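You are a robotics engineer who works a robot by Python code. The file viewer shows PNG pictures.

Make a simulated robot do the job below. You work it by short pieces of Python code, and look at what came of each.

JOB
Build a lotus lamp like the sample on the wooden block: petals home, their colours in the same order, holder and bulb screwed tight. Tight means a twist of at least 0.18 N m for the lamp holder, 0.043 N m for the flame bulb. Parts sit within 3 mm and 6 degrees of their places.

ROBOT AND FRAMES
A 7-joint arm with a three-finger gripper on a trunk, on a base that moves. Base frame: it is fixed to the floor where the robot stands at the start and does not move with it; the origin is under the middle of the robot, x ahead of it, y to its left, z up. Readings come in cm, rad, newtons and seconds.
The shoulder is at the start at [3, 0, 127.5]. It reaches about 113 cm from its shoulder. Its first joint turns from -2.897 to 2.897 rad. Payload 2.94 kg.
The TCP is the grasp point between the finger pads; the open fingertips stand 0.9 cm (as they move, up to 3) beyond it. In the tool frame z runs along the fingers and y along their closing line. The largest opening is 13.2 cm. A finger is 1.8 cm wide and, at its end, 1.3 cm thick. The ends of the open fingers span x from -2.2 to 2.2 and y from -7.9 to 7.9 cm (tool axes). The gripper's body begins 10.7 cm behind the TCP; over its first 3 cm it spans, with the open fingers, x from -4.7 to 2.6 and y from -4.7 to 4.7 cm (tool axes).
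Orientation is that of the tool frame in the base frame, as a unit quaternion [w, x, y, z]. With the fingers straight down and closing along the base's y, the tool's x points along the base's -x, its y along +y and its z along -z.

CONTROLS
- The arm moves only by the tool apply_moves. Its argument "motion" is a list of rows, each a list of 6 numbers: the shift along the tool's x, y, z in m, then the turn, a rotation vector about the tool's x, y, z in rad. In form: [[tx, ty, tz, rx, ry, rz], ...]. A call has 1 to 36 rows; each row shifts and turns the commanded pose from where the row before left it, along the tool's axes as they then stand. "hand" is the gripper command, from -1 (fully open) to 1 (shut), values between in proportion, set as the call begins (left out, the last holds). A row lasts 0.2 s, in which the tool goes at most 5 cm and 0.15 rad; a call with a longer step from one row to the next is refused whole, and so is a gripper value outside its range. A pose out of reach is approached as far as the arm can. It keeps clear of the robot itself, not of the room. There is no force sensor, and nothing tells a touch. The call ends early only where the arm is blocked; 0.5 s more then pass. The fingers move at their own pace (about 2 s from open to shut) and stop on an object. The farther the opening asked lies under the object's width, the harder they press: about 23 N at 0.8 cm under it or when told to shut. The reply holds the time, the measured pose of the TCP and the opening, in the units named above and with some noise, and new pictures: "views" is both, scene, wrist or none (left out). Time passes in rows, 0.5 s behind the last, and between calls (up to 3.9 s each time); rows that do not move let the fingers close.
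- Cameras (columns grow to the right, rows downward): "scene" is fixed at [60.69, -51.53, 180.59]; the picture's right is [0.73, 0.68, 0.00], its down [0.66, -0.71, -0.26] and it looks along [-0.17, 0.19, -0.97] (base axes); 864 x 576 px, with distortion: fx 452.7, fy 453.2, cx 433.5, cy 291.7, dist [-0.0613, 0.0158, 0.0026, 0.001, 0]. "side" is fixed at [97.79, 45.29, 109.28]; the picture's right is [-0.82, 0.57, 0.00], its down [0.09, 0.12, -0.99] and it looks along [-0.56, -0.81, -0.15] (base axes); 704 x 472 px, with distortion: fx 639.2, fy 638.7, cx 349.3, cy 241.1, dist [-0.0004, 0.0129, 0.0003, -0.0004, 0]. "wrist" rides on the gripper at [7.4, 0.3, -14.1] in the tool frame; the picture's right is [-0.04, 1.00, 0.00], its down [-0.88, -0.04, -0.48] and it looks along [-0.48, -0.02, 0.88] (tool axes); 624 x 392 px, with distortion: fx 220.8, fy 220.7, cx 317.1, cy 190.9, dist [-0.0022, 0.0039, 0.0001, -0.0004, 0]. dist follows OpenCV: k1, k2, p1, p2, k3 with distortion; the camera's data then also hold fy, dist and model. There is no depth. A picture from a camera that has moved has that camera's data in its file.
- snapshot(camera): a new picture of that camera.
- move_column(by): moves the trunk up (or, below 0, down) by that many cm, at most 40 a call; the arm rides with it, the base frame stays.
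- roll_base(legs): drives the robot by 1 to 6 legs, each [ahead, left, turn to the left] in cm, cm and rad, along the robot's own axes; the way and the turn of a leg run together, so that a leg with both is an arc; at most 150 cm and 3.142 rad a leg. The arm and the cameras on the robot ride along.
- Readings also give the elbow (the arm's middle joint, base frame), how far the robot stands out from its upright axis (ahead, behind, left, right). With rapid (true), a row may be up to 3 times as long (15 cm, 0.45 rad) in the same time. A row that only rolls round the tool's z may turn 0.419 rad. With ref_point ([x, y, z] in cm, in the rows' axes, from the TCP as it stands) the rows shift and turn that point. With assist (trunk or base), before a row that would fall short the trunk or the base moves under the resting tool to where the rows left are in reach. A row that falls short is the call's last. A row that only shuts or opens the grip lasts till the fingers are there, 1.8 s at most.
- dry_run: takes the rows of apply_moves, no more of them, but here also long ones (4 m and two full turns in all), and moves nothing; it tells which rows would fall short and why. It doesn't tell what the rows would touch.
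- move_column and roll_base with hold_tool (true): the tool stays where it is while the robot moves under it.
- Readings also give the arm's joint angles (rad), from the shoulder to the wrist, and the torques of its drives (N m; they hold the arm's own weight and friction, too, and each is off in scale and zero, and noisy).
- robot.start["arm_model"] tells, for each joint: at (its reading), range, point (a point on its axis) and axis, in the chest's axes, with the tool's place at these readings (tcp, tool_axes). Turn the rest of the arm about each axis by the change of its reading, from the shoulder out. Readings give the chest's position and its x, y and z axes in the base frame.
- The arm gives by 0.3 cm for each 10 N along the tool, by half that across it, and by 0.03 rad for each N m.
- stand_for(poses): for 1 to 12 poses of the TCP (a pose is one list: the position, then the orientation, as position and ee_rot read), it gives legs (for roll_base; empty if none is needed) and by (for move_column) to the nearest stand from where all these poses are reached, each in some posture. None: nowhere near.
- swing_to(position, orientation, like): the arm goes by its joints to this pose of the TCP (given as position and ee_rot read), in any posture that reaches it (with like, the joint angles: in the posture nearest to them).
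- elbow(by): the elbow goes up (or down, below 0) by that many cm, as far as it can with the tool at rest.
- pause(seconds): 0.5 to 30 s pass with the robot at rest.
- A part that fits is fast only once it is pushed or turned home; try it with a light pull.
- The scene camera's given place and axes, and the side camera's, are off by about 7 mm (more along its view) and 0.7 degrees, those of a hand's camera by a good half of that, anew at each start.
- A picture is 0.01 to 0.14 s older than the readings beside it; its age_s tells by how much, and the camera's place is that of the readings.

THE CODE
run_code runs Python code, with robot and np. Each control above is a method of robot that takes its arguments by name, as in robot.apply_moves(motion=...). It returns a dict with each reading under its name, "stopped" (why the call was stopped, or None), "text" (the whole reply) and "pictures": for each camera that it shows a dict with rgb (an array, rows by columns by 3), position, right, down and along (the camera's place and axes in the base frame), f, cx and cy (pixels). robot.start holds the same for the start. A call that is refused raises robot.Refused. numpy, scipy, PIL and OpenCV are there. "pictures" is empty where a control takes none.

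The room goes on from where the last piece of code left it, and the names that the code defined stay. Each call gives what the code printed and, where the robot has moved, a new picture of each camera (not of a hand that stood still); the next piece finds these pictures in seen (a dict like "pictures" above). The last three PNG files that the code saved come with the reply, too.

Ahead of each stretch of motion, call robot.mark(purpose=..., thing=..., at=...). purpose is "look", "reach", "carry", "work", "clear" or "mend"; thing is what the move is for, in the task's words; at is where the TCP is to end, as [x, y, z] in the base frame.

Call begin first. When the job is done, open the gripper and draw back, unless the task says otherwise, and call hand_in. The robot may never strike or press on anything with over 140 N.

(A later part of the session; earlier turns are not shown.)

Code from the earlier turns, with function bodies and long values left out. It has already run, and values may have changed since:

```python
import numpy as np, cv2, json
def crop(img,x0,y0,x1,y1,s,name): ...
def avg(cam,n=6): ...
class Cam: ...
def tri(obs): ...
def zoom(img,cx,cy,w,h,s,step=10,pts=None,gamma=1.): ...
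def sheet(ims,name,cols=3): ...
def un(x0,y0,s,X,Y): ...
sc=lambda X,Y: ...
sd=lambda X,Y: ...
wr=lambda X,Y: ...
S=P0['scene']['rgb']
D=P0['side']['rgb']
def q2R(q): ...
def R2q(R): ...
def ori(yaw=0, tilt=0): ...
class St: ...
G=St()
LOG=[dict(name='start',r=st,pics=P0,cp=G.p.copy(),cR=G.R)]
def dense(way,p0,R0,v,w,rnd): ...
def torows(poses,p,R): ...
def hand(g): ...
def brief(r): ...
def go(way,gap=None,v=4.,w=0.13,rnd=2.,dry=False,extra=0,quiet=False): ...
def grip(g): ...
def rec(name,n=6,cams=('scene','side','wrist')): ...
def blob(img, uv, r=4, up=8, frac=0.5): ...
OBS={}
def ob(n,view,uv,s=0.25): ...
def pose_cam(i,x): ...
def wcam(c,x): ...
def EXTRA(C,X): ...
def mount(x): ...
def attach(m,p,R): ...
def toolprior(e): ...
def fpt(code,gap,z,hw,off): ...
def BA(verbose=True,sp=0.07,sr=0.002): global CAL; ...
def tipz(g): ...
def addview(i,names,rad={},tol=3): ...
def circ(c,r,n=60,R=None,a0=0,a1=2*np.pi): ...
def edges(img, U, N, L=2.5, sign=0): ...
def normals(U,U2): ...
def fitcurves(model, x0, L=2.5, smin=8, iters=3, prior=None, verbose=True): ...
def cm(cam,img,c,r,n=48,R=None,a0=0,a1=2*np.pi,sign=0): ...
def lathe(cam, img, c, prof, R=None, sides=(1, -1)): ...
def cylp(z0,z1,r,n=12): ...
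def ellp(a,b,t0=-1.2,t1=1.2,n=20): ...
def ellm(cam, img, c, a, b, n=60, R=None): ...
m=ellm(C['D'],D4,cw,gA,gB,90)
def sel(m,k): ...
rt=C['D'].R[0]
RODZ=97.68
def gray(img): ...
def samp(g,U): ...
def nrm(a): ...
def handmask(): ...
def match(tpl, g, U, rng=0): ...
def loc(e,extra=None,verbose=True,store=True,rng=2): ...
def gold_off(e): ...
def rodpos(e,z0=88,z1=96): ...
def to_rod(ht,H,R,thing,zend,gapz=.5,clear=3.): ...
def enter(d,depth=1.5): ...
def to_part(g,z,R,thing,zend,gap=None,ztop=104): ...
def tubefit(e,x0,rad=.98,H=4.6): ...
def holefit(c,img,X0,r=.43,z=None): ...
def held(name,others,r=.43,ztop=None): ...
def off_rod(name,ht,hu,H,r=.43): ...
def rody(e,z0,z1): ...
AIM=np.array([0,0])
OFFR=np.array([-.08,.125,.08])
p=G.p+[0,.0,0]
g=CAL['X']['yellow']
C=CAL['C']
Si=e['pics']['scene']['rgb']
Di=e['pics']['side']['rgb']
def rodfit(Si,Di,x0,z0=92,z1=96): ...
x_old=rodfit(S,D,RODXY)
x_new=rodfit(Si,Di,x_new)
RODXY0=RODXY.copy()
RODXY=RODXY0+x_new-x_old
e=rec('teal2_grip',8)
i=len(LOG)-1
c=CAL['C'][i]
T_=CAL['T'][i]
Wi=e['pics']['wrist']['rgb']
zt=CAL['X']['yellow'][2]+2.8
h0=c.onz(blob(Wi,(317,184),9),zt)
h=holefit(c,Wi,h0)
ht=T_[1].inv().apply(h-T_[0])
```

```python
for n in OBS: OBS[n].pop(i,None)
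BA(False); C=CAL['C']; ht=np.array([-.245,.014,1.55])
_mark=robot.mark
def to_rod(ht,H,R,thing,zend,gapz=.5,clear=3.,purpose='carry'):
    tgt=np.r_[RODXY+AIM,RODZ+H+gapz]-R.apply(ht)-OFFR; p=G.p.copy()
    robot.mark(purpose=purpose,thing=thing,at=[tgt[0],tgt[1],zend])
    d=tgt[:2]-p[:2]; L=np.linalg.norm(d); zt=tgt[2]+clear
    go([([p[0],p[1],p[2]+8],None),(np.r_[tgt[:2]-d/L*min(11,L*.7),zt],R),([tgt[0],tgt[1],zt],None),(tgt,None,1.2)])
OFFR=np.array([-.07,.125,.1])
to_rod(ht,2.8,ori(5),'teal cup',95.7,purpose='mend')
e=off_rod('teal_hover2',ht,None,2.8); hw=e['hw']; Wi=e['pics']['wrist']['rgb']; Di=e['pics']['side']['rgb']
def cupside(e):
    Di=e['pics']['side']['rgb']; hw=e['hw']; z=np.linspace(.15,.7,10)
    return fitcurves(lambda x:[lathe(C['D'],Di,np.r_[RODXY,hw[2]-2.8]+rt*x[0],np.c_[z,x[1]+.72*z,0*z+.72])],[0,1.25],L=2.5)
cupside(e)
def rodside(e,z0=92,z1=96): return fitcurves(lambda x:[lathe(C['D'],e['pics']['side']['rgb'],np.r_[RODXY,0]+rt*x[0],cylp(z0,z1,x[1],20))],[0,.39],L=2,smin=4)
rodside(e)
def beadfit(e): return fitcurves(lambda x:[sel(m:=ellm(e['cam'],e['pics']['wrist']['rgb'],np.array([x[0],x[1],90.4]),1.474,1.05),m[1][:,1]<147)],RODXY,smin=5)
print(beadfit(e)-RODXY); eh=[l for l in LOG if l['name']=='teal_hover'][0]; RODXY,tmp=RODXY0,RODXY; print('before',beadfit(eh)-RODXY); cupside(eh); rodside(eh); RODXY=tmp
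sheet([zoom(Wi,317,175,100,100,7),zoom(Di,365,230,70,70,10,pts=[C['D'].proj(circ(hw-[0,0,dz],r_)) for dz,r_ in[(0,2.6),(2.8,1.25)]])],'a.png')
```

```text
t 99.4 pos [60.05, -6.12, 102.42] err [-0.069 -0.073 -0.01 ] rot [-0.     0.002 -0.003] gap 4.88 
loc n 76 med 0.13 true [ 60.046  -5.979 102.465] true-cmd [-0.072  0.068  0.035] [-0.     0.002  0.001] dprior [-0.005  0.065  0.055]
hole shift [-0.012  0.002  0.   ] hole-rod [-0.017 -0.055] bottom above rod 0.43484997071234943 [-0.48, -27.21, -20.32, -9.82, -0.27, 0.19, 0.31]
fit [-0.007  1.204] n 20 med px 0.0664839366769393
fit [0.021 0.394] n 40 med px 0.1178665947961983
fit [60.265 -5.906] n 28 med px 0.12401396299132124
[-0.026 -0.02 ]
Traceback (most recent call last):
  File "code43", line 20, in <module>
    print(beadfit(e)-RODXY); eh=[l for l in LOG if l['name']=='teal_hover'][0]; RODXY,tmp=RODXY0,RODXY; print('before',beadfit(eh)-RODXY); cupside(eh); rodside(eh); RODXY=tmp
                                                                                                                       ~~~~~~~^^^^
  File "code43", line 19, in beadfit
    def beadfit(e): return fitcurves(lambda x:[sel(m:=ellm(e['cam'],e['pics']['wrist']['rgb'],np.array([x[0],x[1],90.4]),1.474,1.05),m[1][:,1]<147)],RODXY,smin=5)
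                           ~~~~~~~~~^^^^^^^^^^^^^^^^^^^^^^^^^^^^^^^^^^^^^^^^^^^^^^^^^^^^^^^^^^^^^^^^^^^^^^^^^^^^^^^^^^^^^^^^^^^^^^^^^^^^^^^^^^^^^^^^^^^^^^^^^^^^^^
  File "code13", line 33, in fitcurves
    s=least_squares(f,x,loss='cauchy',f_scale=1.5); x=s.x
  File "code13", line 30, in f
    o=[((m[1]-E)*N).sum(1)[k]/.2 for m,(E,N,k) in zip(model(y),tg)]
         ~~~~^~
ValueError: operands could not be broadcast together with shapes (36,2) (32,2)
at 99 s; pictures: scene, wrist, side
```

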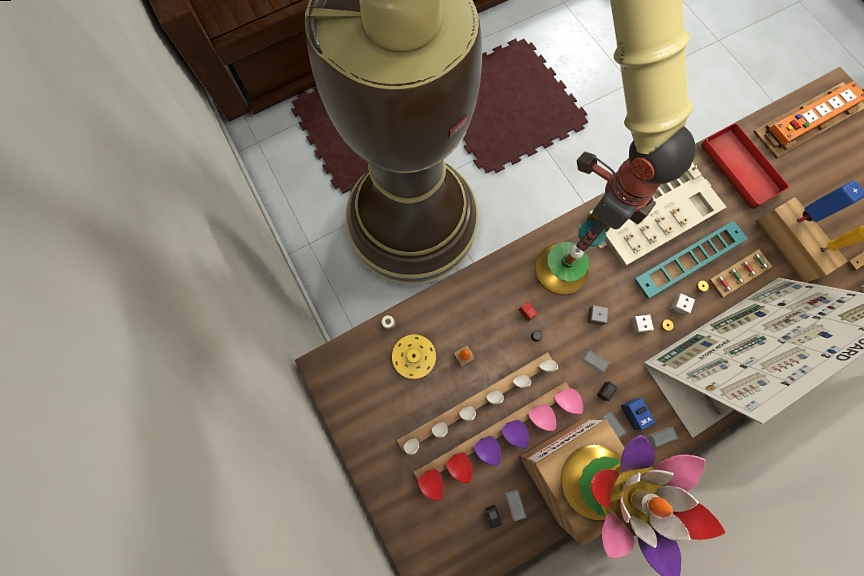

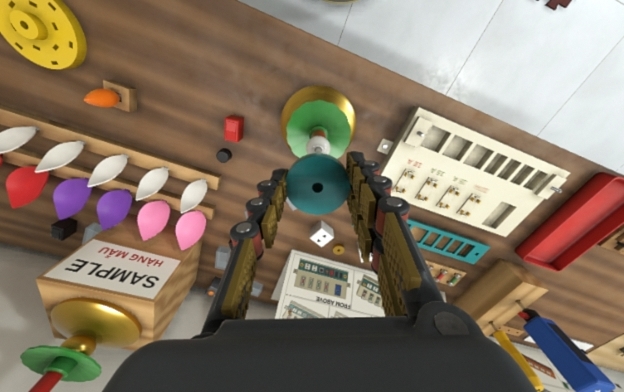

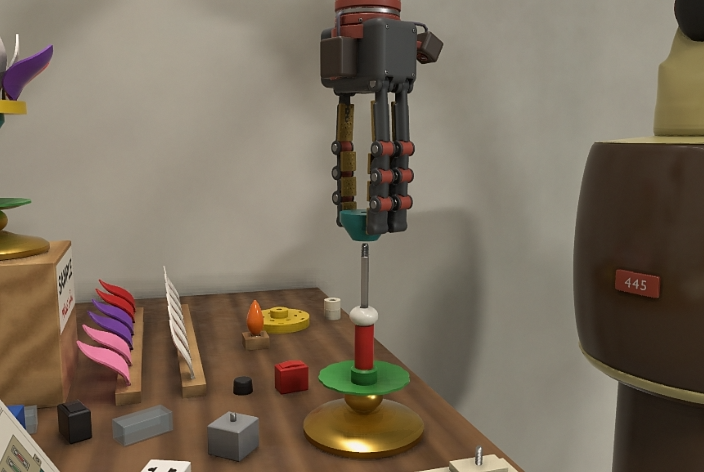

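```python
RODXY=tmp.copy(); print(RODXY)
robot.mark(purpose='mend',thing='teal cup',at=[G.p[0],G.p[1],95.7])
enter([0,.035],2.6)
e=off_rod('teal_in2',ht,None,2.8); cupside(e)
sheet([zoom(e['pics']['wrist']['rgb'],317,175,100,100,7),zoom(e['pics']['side']['rgb'],365,250,70,70,10,pts=[C['D'].proj(circ(e['hw']-[0,0,dz],r_)) for dz,r_ in[(0,2.6),(2.8,1.2)]])],'a.png')
```

```text
[60.291 -5.887]
t 101.2 pos [60.02, -5.92, 100.24] err [-0.099  0.092  0.41 ] rot [-0.004  0.002 -0.001] gap 4.88 
loc n 71 med 0.16 true [ 60.039  -5.933 100.069] true-cmd [-0.079  0.079  0.239] [0.001 0.002 0.001] dprior [-0.066 -0.071 -0.059]
hole shift [-0.002  0.002  0.   ] hole-rod [-0.014 -0.007] bottom above rod -1.9613057838536179 [1.27, -26.98, -21.68, -9.5, -0.57, 0.41, 0.33]
fit [0.027 1.198] n 20 med px 0.03197479328927677
at 101 s; pictures: scene, wrist, side, a.png
```

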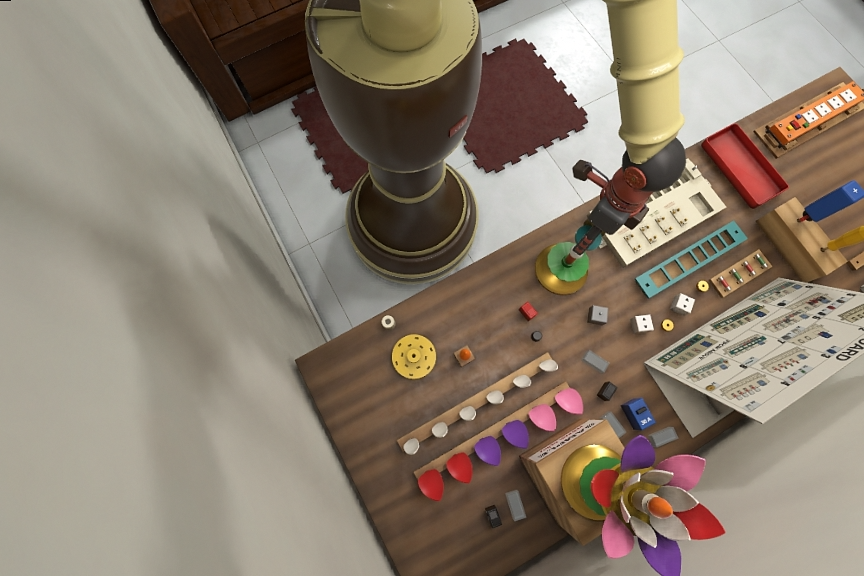

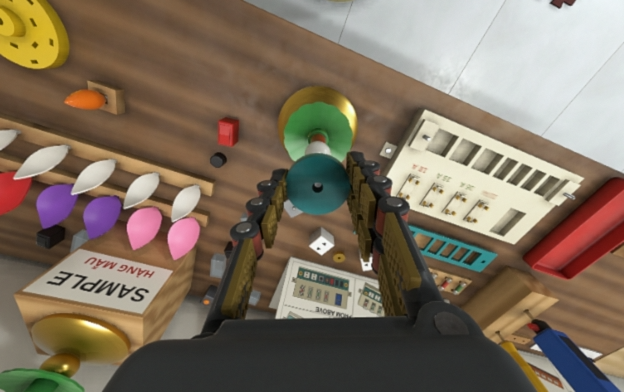

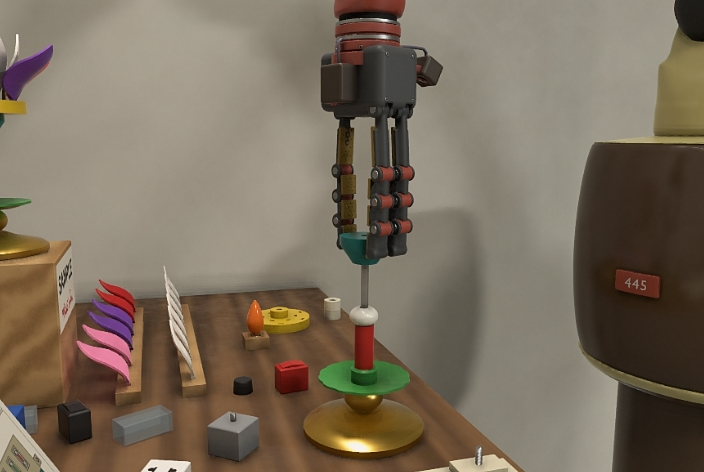

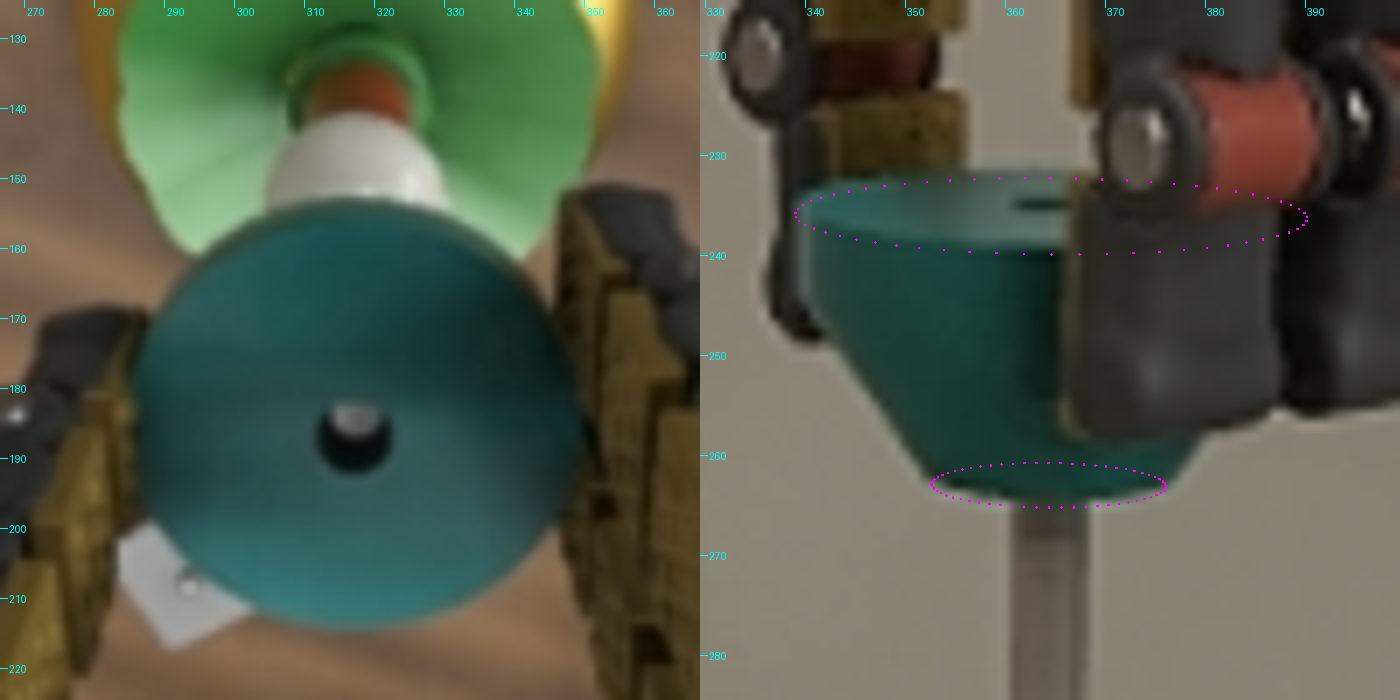

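```python
p=G.p.copy()
go([(p+[0,0,-1],None,.8),([p[0],p[1],95.62],None,1.4)],rnd=1.5)
robot.mark(purpose='clear',thing='teal cup',at=[p[0],p[1],103])
grip(6.0)
g=CAL['X']['yellow']; to_part(g,85,ori(5),'yellow hub',82.3,ztop=103.5)
e=rec('yellow_pre',10); Wi=e['pics']['wrist']['rgb']; loc(e)
h=holefit(e['cam'],Wi,g); print(h,g)
zoom(Wi,317,165,130,130,7).save('a.png')
```

```text
t 102.6 pos [59.98, -5.88, 95.79] err [-0.139  0.132  0.17 ] rot [-0.004 -0.    -0.001] gap 4.88 
t 103.9 pos [60.05, -6.02, 95.79] err [-0.069 -0.008  0.17 ] rot [-0.002 -0.    -0.001] gap 5.99 
t 108.4 pos [48.9, -45.5, 85.22] err [-0.204 -0.081  0.29 ] rot [-0.004 -0.    -0.001] gap 5.99 
loc n 5 med 0.24 true [ 48.892 -45.399  85.12 ] true-cmd [-0.212  0.02   0.19 ] [0.004 0.    0.002] dprior [-0.024  0.067 -0.011]
[ 48.911 -45.298  80.328] [ 48.974 -45.299  80.328]
at 108 s; pictures: scene, wrist, side, a.png
```

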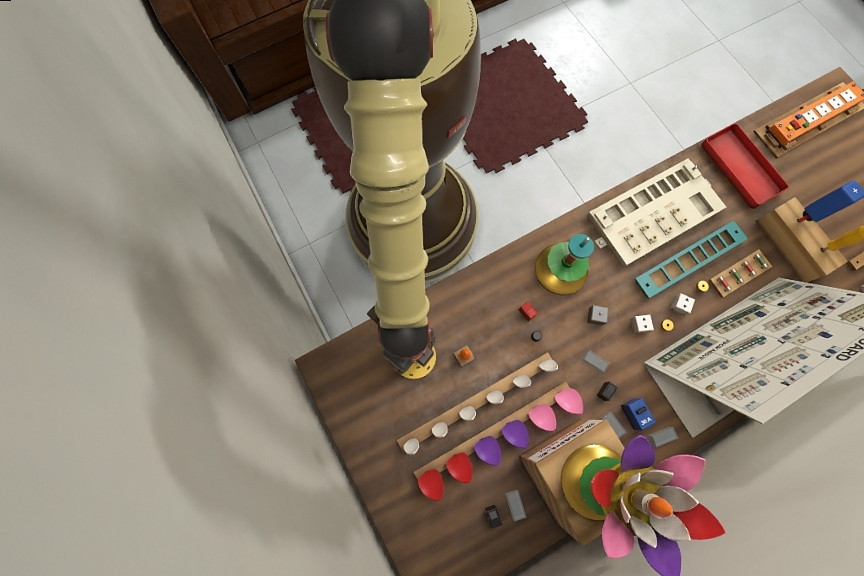

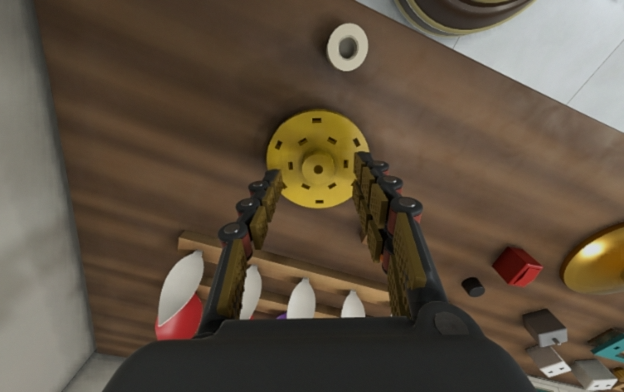

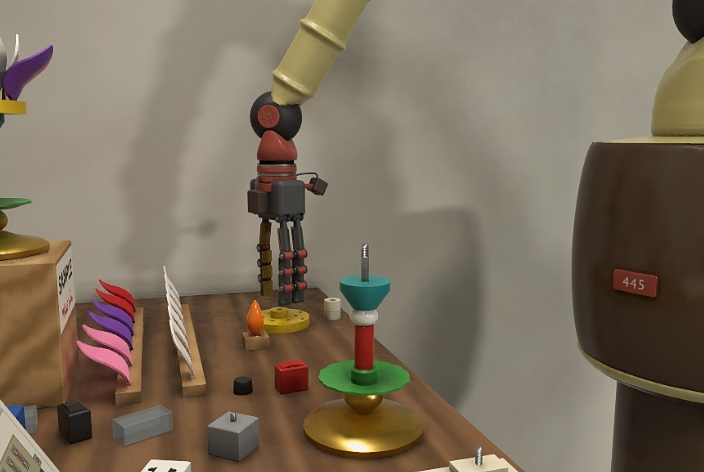

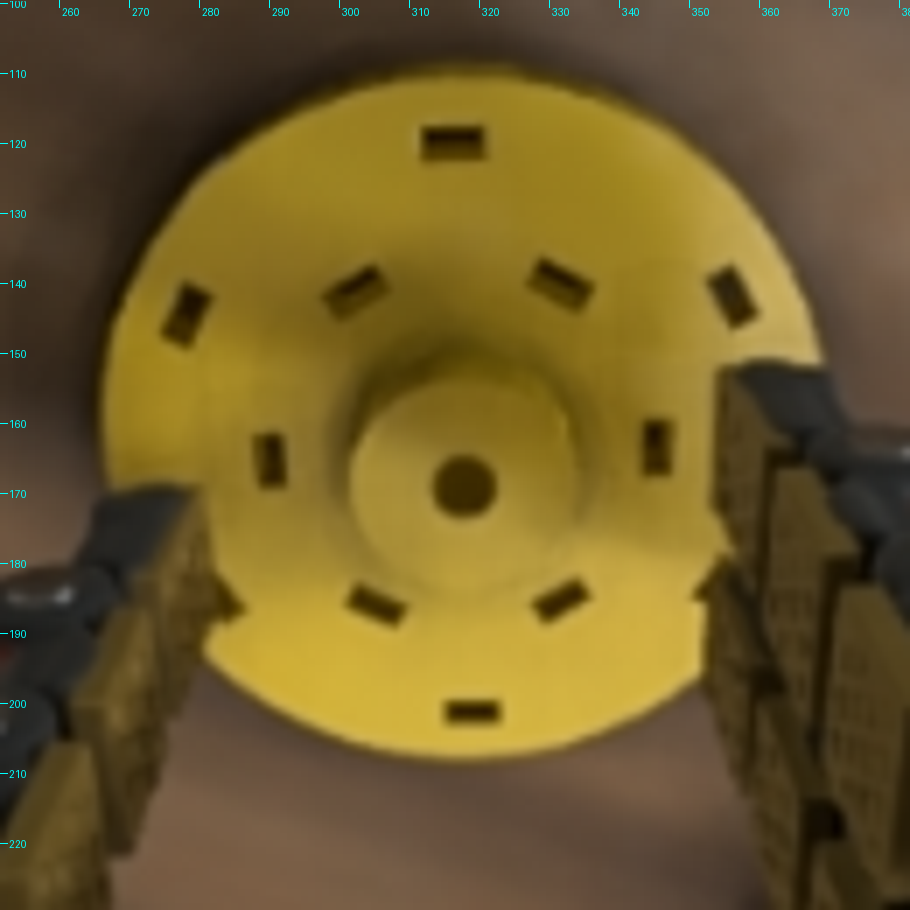

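```python
def slotq(c,phi,k,HP):
    ro,ri,sw,st_=HP; a=phi+k*np.pi/6; r=ro if k%2==0 else ri
    er=np.array([np.cos(a),np.sin(a),0]); et=np.array([-np.sin(a),np.cos(a),0]); return np.array(c)+r*er,er,et
def slotm(cam,img,c,phi,ks,HP,R=None):
    sw,st_=HP[2:]; Us=[];Ns=[]
    for k in ks:
        p,er,et=slotq([0,0,0],phi,k,HP)
        P=[p+s*er*st_/2+t*et*sw/2 for s in(1,-1) for t in(-.55,0,.55)]+[p+s*et*sw/2+t*er*st_/2 for s in(1,-1) for t in(-.2,.2)]
        Tn=[et]*6+[er]*4; P=np.array(P);Tn=np.array(Tn)
        f=lambda Q:cam.proj(np.array(c)+(Q if R is None else R.apply(Q)))
        U=f(P); N=normals(U,f(P+1e-3*Tn)); N*=np.sign(((U-f(p))*N).sum(1))[:,None]; Us.append(U);Ns.append(N)
    return (img,np.vstack(Us),np.vstack(Ns),1)
d=CAL['X']['sl2']-CAL['X']['yellow']; ph=np.arctan2(d[1],d[0])
x=fitcurves(lambda x:[slotm(e['cam'],Wi,[x[0],x[1],79.15],x[2],[0,1,3,4,5,6,7,8,9,11],x[3:7])],[h[0],h[1],ph,4.17,2.7,.82,.38],L=2,smin=4)
HP=x[3:7].copy()
fitcurves(lambda y:[cm(e['cam'],Wi,[x[0],x[1],79.15],y[0],a0=-.6,a1=.7)],[4.95])
go([(np.r_[G.p[:2]+[-.02,0],82.15],None,.7)],gap=4.0)
grip(2.15)
ht,hu=held('yellow',['holder']+['sl%d'%k for k in (0,4,5)]); i=len(LOG)-1
for n in OBS: OBS[n].pop(i,None)
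to_rod(ht,2.65,ori(5),'yellow hub',98.7)
e=off_rod('yellow_hover',ht,None,2.65); hw=e['hw']; Wi=e['pics']['wrist']['rgb']; Di=e['pics']['side']['rgb']; C=CAL['C']
def hubside(e,zb): return fitcurves(lambda x:[lathe(C['D'],e['pics']['side']['rgb'],np.r_[RODXY,zb]+rt*x[0],cylp(.3,1.2,x[1],10))],[0,4.95],L=3)
hubside(e,hw[2]-2.65); rodside(e,94.7,96.2)
sheet([zoom(Wi,317,175,140,140,5),zoom(Di,365,230,116,116,6,pts=[C['D'].proj(circ(hw-[0,0,dz],r_)) for dz,r_ in[(1.18,4.95),(2.65,4.95)]])],'a.png')
```

```text
fit [ 48.91  -45.306   0.089   4.18    2.688   0.822   0.423] n 100 med px 0.1053629602088873
fit [4.988] n 48 med px 0.0022192627059734334
t 109.8 pos [48.95, -45.32, 82.33] err [-0.134  0.099  0.18 ] rot [-0.006  0.002 -0.001] gap 4.01 
t 111.2 pos [48.99, -45.3, 82.32] err [-0.094  0.119  0.17 ] rot [-0.006  0.002 -0.001] gap 2.88 
true-cmd [-0.126  0.054  0.272] [0.005 0.002 0.001] moved [0.019 0.015 0.   ] in tool [-0.049  0.079  2.105]
t 115.8 pos [60.29, -5.98, 102.98] err [-0.029  0.115  0.145] rot [-0.004  0.002 -0.001] gap 2.88 
loc n 67 med 0.13 true [ 60.273  -5.938 102.901] true-cmd [-0.046  0.157  0.066] [0.    0.003 0.   ] dprior [-0.02  -0.03  -0.068]
hole shift [-0.005  0.002  0.   ] hole-rod [0.012 0.034] bottom above rod 0.465763536958292 [0.23, -27.85, -21.32, -10.26, -0.16, 0.24, 0.35]
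fit [0.051 4.992] n 20 med px 0.012060724545542495
fit [0.024 0.399] n 40 med px 0.005520988920578063
at 116 s; pictures: scene, wrist, side, a.png
```

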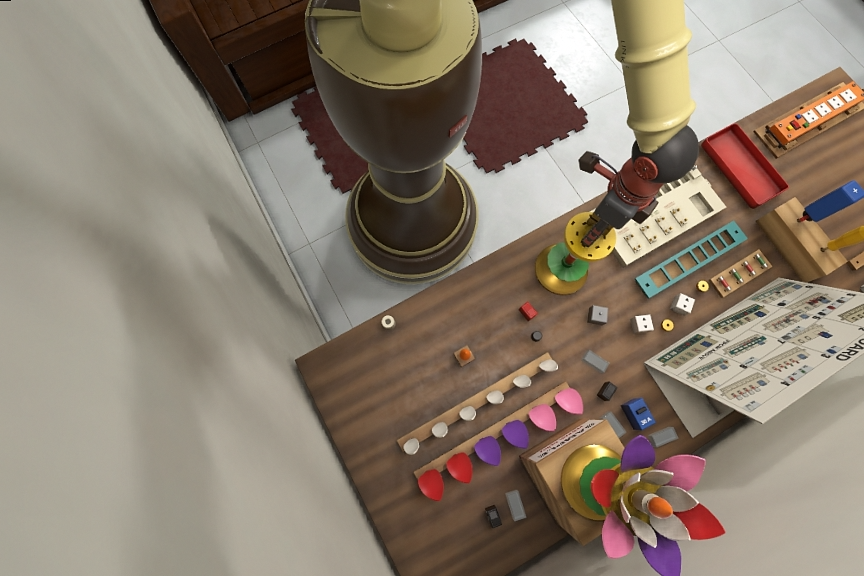

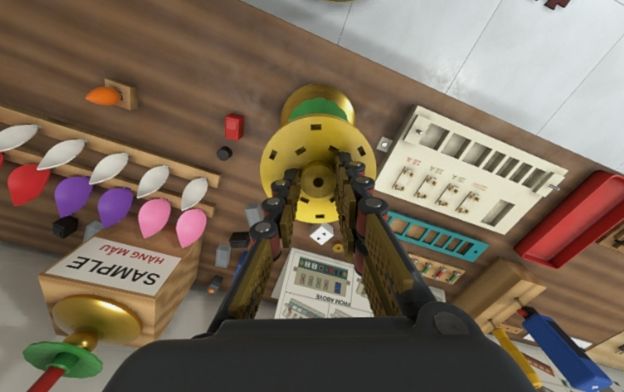

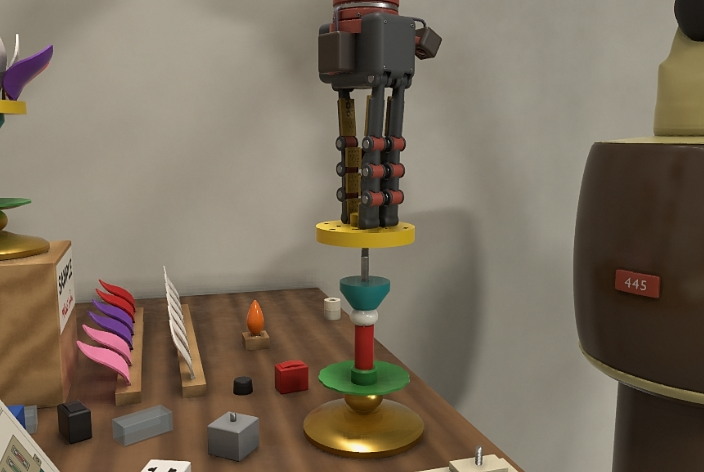

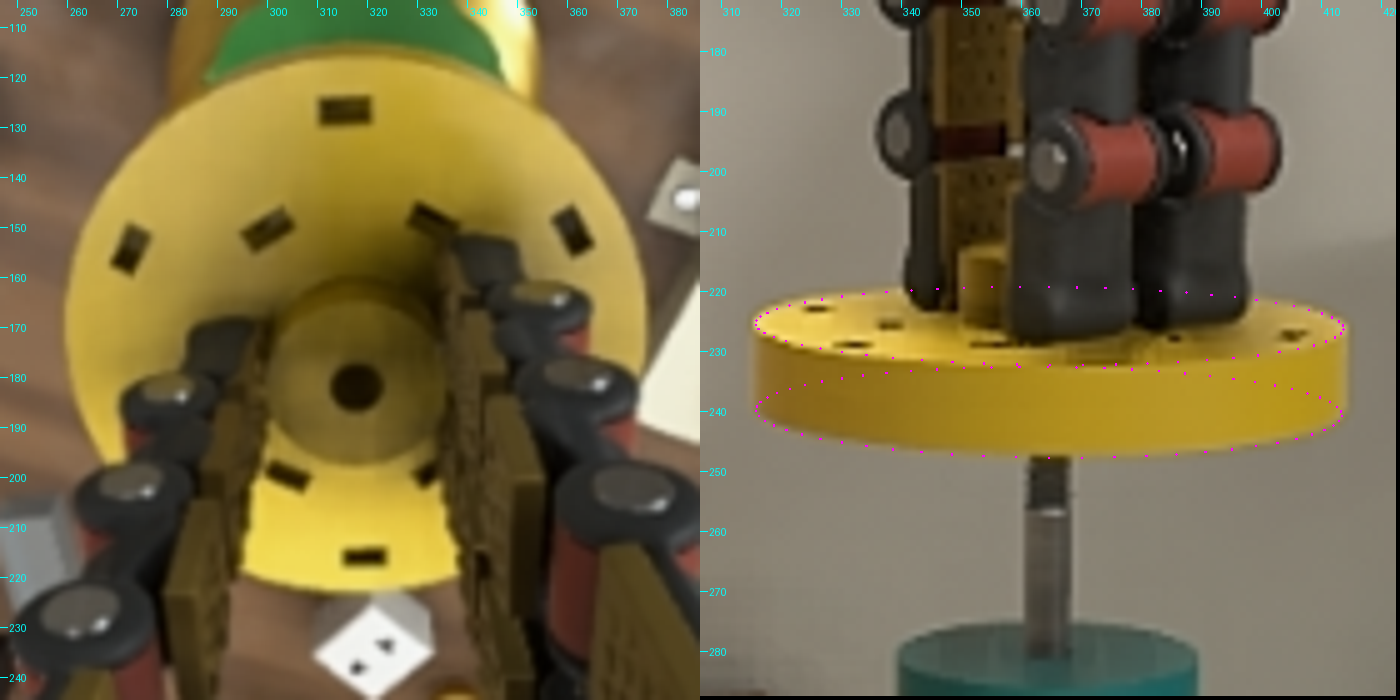

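```python
fitcurves(lambda x:[cm(C['D'],Di,[*RODXY,x[0]],x[1],a0=-.6,a1=2.5)],[93.85,2.58])
enter([.02,0],2.6)
e=off_rod('yellow_in',ht,None,2.65); hubside(e,e['hw'][2]-2.65)
sheet([zoom(e['pics']['wrist']['rgb'],317,175,140,140,5),zoom(e['pics']['side']['rgb'],365,250,116,116,6,pts=[C['D'].proj(circ(e['hw']-[0,0,dz],r_)) for dz,r_ in[(1.18,4.99),(2.65,4.99)]])],'a.png')
```

```text
fit [93.889  2.615] n 46 med px 0.13431910848895204
t 117.7 pos [60.26, -6.01, 101.2] err [-0.079  0.085  0.965] rot [-0.006 -0.    -0.001] gap 2.88 
loc n 67 med 0.15 true [ 60.237  -6.015 101.149] true-cmd [-0.102  0.079  0.914] [ 0.002 -0.001  0.   ] dprior [-0.01  -0.044 -0.039]
hole shift [0.    0.004 0.   ] hole-rod [-0.009 -0.038] bottom above rod -1.2856179154234724 [0.6, -19.47, -14.84, -7.75, -0.5, -1.1, 0.34]
fit [0.021 4.972] n 20 med px 0.015718983124057756
at 118 s; pictures: scene, wrist, side, a.png
```

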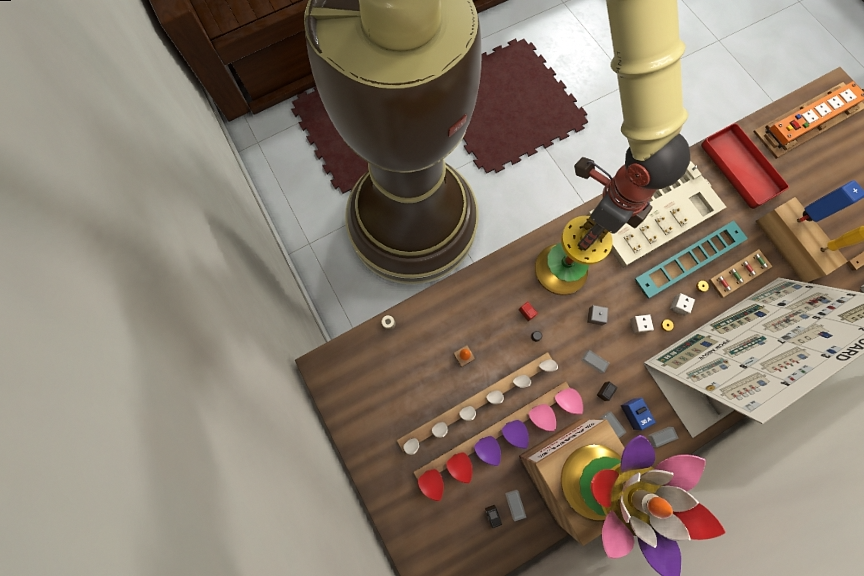

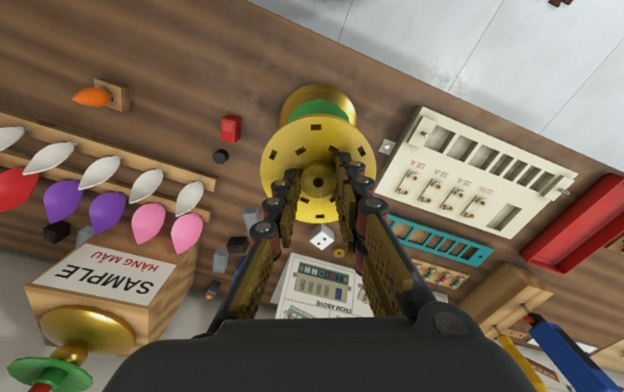

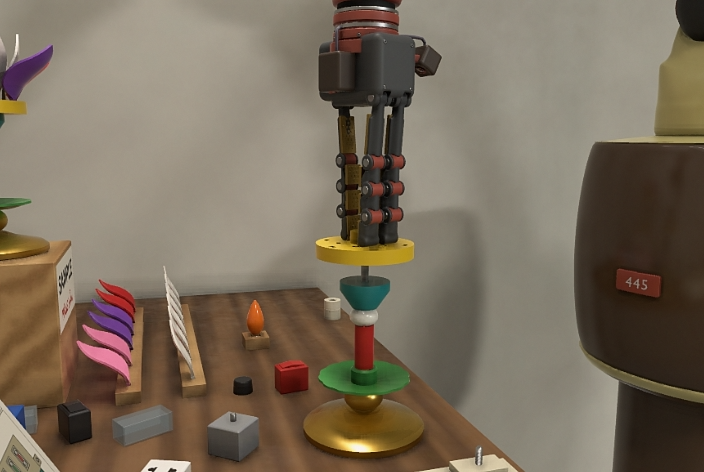

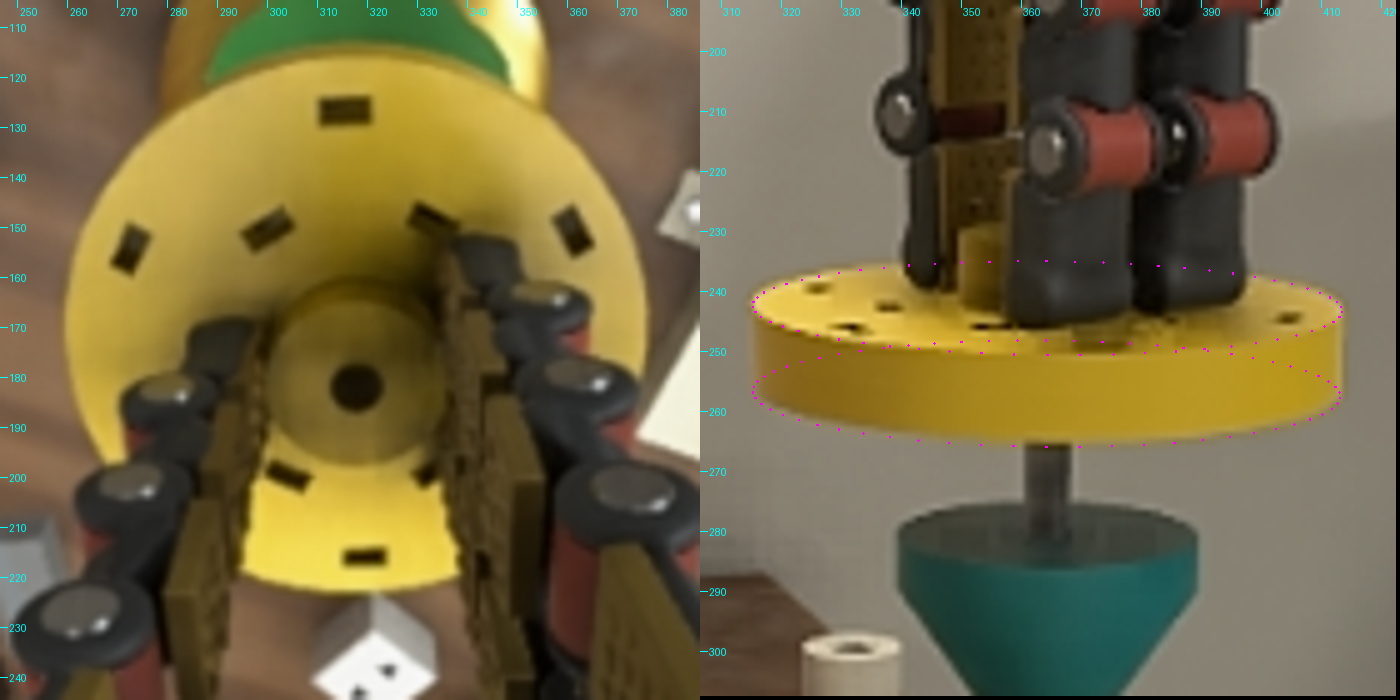

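```python
robot.mark(purpose='carry',thing='yellow hub',at=[G.p[0],G.p[1],98.7])
go([(G.p+[0,.02,.9],None,.4)],rnd=1)
e=off_rod('yellow_in2',ht,None,2.65); hubside(e,e['hw'][2]-2.65); rodside(e,94.1,95)
```

```text
t 119.1 pos [60.18, -6.05, 101.34] err [-0.159  0.025  0.205] rot [-0.004 -0.    -0.001] gap 2.88 
loc n 67 med 0.13 true [ 60.213  -5.986 101.311] true-cmd [-0.127  0.089  0.176] [0.001 0.001 0.   ] dprior [ 0.044  0.024 -0.057]
hole shift [0.008 0.    0.   ] hole-rod [-0.032 -0.014] bottom above rod -1.1244339189023265 [0.31, -28.01, -20.99, -9.05, -0.3, 0.75, 0.25]
fit [0.098 4.97 ] n 19 med px 0.0
fit [0.025 0.384] n 40 med px 0.07809365744483086
at 119 s; pictures: scene, wrist, side
```

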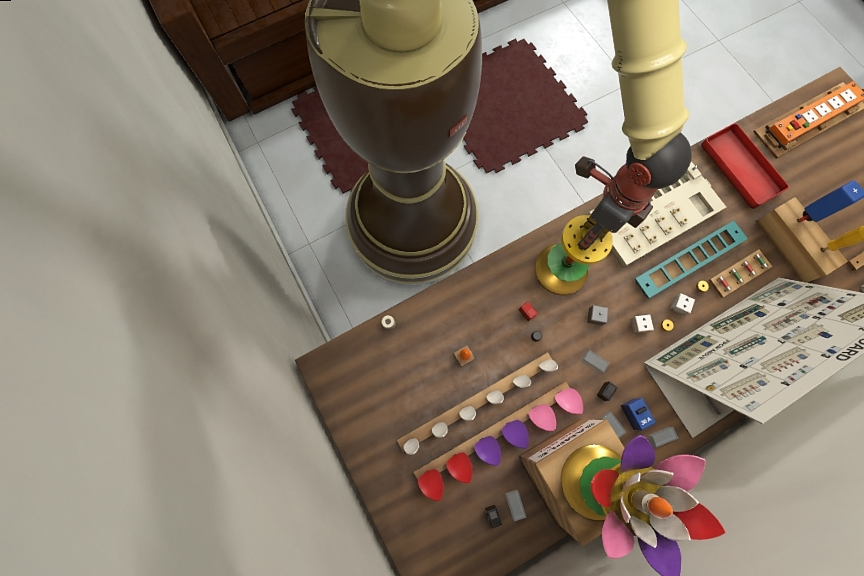

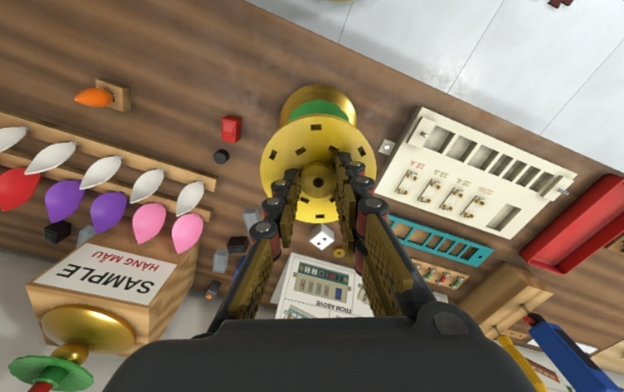

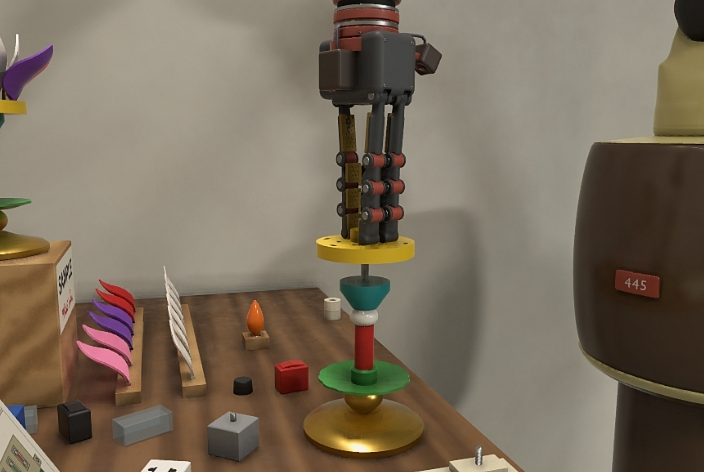

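```python
p=G.p+[.06,.01,0]
go([(p+[0,0,-.05],None,.08),(p+[0,0,-.6],None,.15)],rnd=1)
e=off_rod('yellow_in3',ht,None,2.65); hubside(e,e['hw'][2]-2.65)
```

```text
t 120.5 pos [60.22, -5.98, 101.16] err [-0.179  0.085  0.625] rot [-0.006 -0.    -0.001] gap 2.88 
loc n 66 med 0.14 true [ 60.218  -5.998 101.15 ] true-cmd [-0.181  0.067  0.615] [ 0.003  0.001 -0.   ] dprior [-0.044 -0.051 -0.067]
hole shift [0.009 0.002 0.   ] hole-rod [-0.024 -0.021] bottom above rod -1.284666410968157 [0.33, -22.98, -17.94, -9.46, -0.55, -0.24, 0.38]
fit [0.062 4.943] n 19 med px 0.06684626824580063
at 121 s; pictures: scene, wrist, side
```

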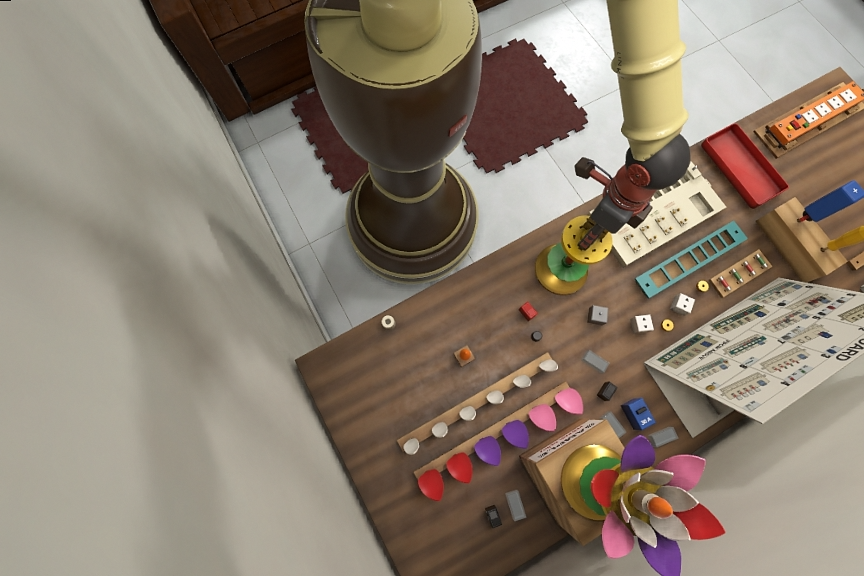

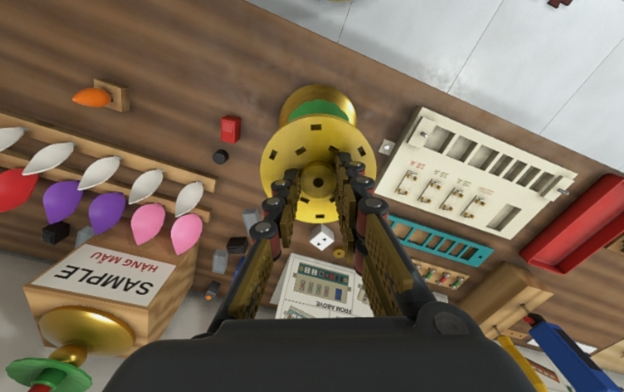

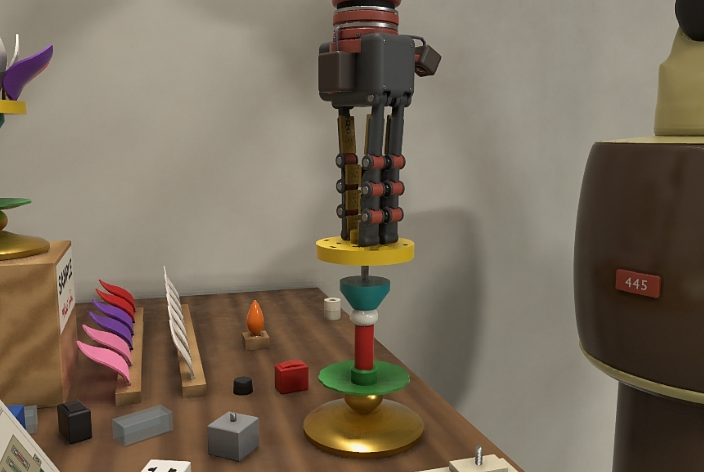

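```python
p=G.p+[0,0,.2]
go([(p,None,.2),(p+[.14,.03,0],None,.07),(p+[-.14,-.03,-.05],None,.07),(p+[-.02,0,-.1],None,.07)],rnd=1)
e=off_rod('yellow_in4',ht,None,2.65); hubside(e,e['hw'][2]-2.65); rodside(e,94.1,95)
```

```text
t 122.8 pos [60.23, -5.98, 101.17] err [-0.149  0.085  0.535] rot [-0.004 -0.    -0.001] gap 2.88 
loc n 66 med 0.15 true [ 60.224  -5.999 101.143] true-cmd [-0.155  0.065  0.508] [ 0.001  0.    -0.   ] dprior [-0.045 -0.051 -0.077]
hole shift [0.007 0.001 0.   ] hole-rod [-0.018 -0.026] bottom above rod -1.2918655134784558 [-0.12, -24.56, -18.39, -8.72, -0.36, 0.22, 0.32]
fit [0.033 4.964] n 20 med px 0.036832308950546025
fit [0.018 0.376] n 40 med px 0.12024185856936494
at 123 s; pictures: scene, wrist, side
```

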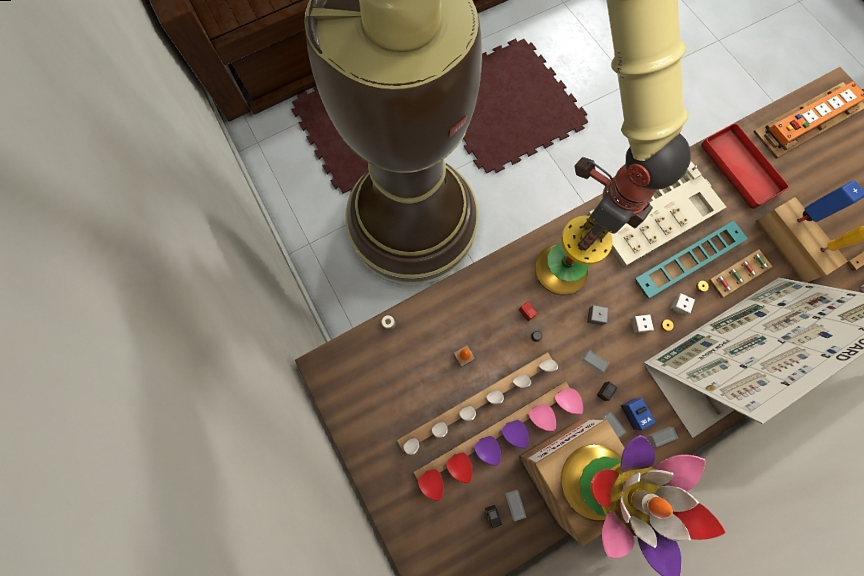

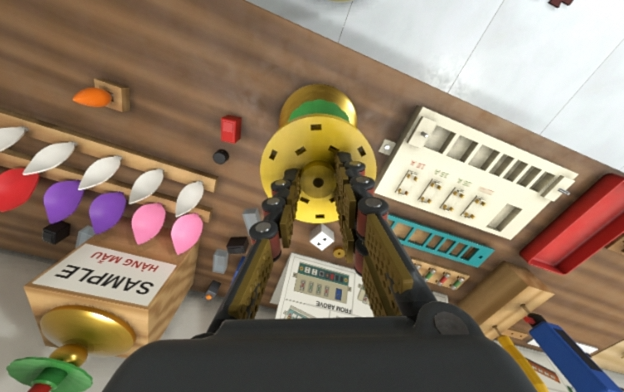

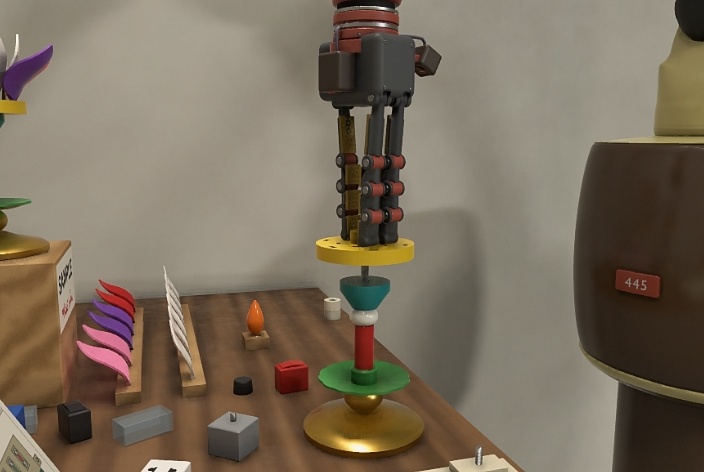

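```python
go([(G.p+[0,0,.55],None,.3),(G.p+[.02,.07,.5],None,.05)],rnd=1)
e=off_rod('yellow_in5',ht,None,2.65); hubside(e,e['hw'][2]-2.65); rodside(e,94.1,95)
```

```text
t 123.9 pos [60.25, -5.99, 101.39] err [-0.149  0.005  0.255] rot [-0.002 -0.002 -0.003] gap 2.88 
loc n 66 med 0.14 true [ 60.191  -5.979 101.285] true-cmd [-0.208  0.016  0.15 ] [ 0.002 -0.001 -0.   ] dprior [-0.017 -0.064 -0.069]
hole shift [0.008 0.002 0.   ] hole-rod [-0.049 -0.004] bottom above rod -1.1501232383291438 [0.65, -27.16, -20.89, -9.54, -0.44, 1.22, 0.3]
fit [0.111 4.972] n 19 med px 0.025146905104660666
fit [0.019 0.379] n 40 med px 0.10522805309013837
at 124 s; pictures: scene, wrist, side
```

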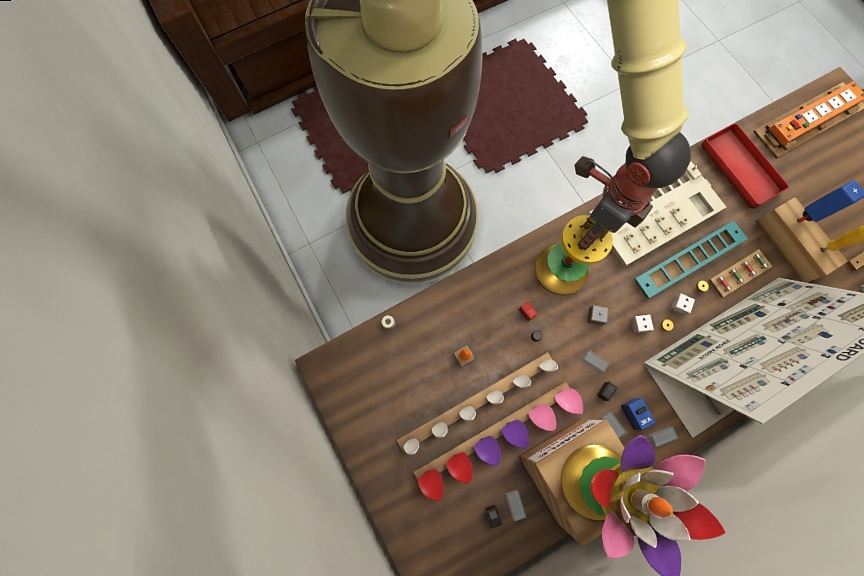

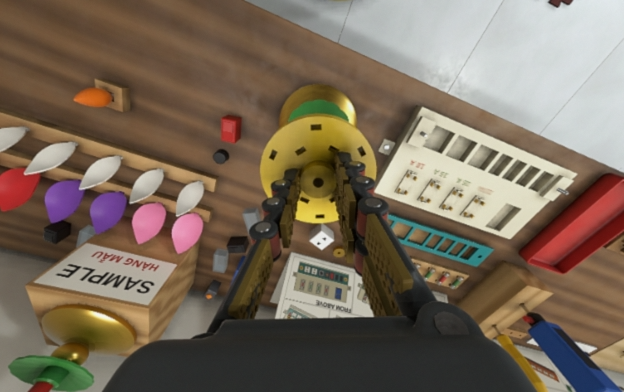

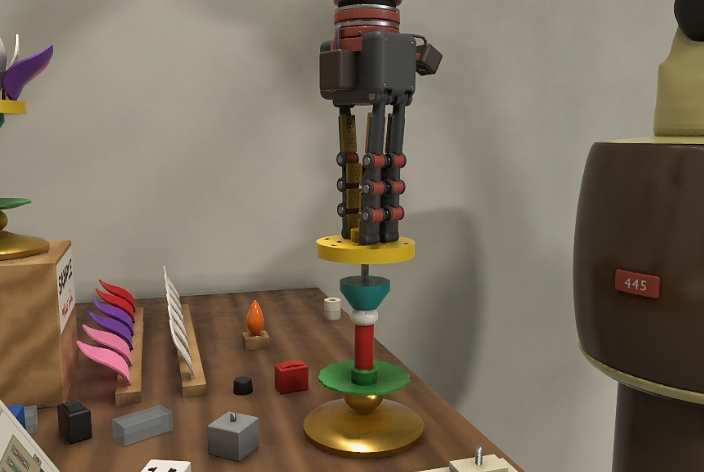

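```python
L={l['name']:l for l in LOG}
Sp=L['yellow_pre']['pics']['scene']['rgb']
print('cup top',fitcurves(lambda x:[cm(C['S'],Sp,[x[0],x[1],93.89],x[2])],[*RODXY,2.6],verbose=False)-np.r_[RODXY,0])
print('base',fitcurves(lambda x:[cm(C['S'],Sp,[x[0],x[1],78.3],x[2],50,a0=-np.pi*1.15,a1=.1)],[*RODXY,6.37],verbose=False)-np.r_[RODXY,0])
for n in['yellow_hover','yellow_in','yellow_in2','yellow_in3','yellow_in4','yellow_in5']:
    l=L[n]; Si=l['pics']['scene']['rgb']; z=l['hw'][2]-1.18
    x=fitcurves(lambda x:[cm(C['S'],Si,[x[0],x[1],z],4.99,60,a0=-.6,a1=4.2)],RODXY,verbose=False)
    y=fitcurves(lambda x:[cm(C['D'],l['pics']['side']['rgb'],np.r_[RODXY,z]+rt*x[0]+[0,0,x[1]],4.99,60,a0=-.9,a1=2.8),cm(C['D'],l['pics']['side']['rgb'],np.r_[RODXY,z-1.45]+rt*x[0]+[0,0,x[1]+x[2]],4.99,60,a0=-.6,a1=2.5)],[0,0,0],verbose=False)
    print(n,'scene',x-RODXY,'wrist',l['hw'][:2]-RODXY,'side',y)
for n in['teal_in','teal_in2','white_in']:
    l=L[n]; c=l['cam']; Wi=l['pics']['wrist']['rgb']; RX=RODXY if n=='teal_in2' else RODXY0
    x=fitcurves(lambda x:[cm(c,Wi,[x[0],x[1],RODZ],x[2],24,a0=-1.7,a1=1.8,sign=-1)],[*RX,.29],verbose=False,smin=2); print(n,'tip',x-np.r_[RX,0],'hole',l['hw'][:2]-RX)
```

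```text
cup top [-0.034 -0.03   2.59 ]
base [-0.018  0.12   6.38 ]
yellow_hover scene [ 0.027 -0.068] wrist [0.012 0.034] side [ 0.022 -0.018  0.047]
yellow_in scene [-0.008 -0.125] wrist [-0.009 -0.038] side [-0.     0.024  0.047]
yellow_in2 scene [-0.05  -0.087] wrist [-0.032 -0.014] side [0.022 0.018 0.049]
yellow_in3 scene [-0.031 -0.11 ] wrist [-0.024 -0.021] side [-0.002  0.024  0.044]
yellow_in4 scene [-0.023 -0.114] wrist [-0.018 -0.026] side [-0.005  0.031  0.042]
yellow_in5 scene [-0.071 -0.068] wrist [-0.049 -0.004] side [0.071 0.03  0.048]
teal_in tip [0.062 0.046 0.296] hole [ 0.002 -0.018]
teal_in2 tip [0.098 0.025 0.271] hole [-0.014 -0.007]
white_in tip [0.046 0.039 0.3  ] hole [-0.082 -0.042]
at 124 s; pictures: none, as the robot has not moved
```

```python
p=G.p+[.10,.05,0]
go([(p,None,.06),(p+[0,0,-.45],None,.1)],rnd=1)
e=off_rod('yellow_in6',ht,None,2.65); hubside(e,e['hw'][2]-2.65); rodside(e,94.1,94.8)
```

```text
t 126.2 pos [60.47, -5.87, 101.02] err [-0.029  0.075  0.335] rot [-0.002  0.006 -0.001] gap 2.88 
loc n 67 med 0.14 true [ 60.35   -5.941 101.004] true-cmd [-0.149  0.004  0.319] [0.    0.004 0.   ] dprior [-0.043 -0.033 -0.002]
hole shift [0.011 0.003 0.   ] hole-rod [0.105 0.032] bottom above rod -1.431215147934381 [-1.58, -27.65, -22.07, -10.75, -0.15, -0.53, 0.27]
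fit [0.012 4.976] n 20 med px 0.035630041805067084
fit [0.019 0.375] n 40 med px 0.030658280175810466
at 126 s; pictures: scene, wrist, side
```

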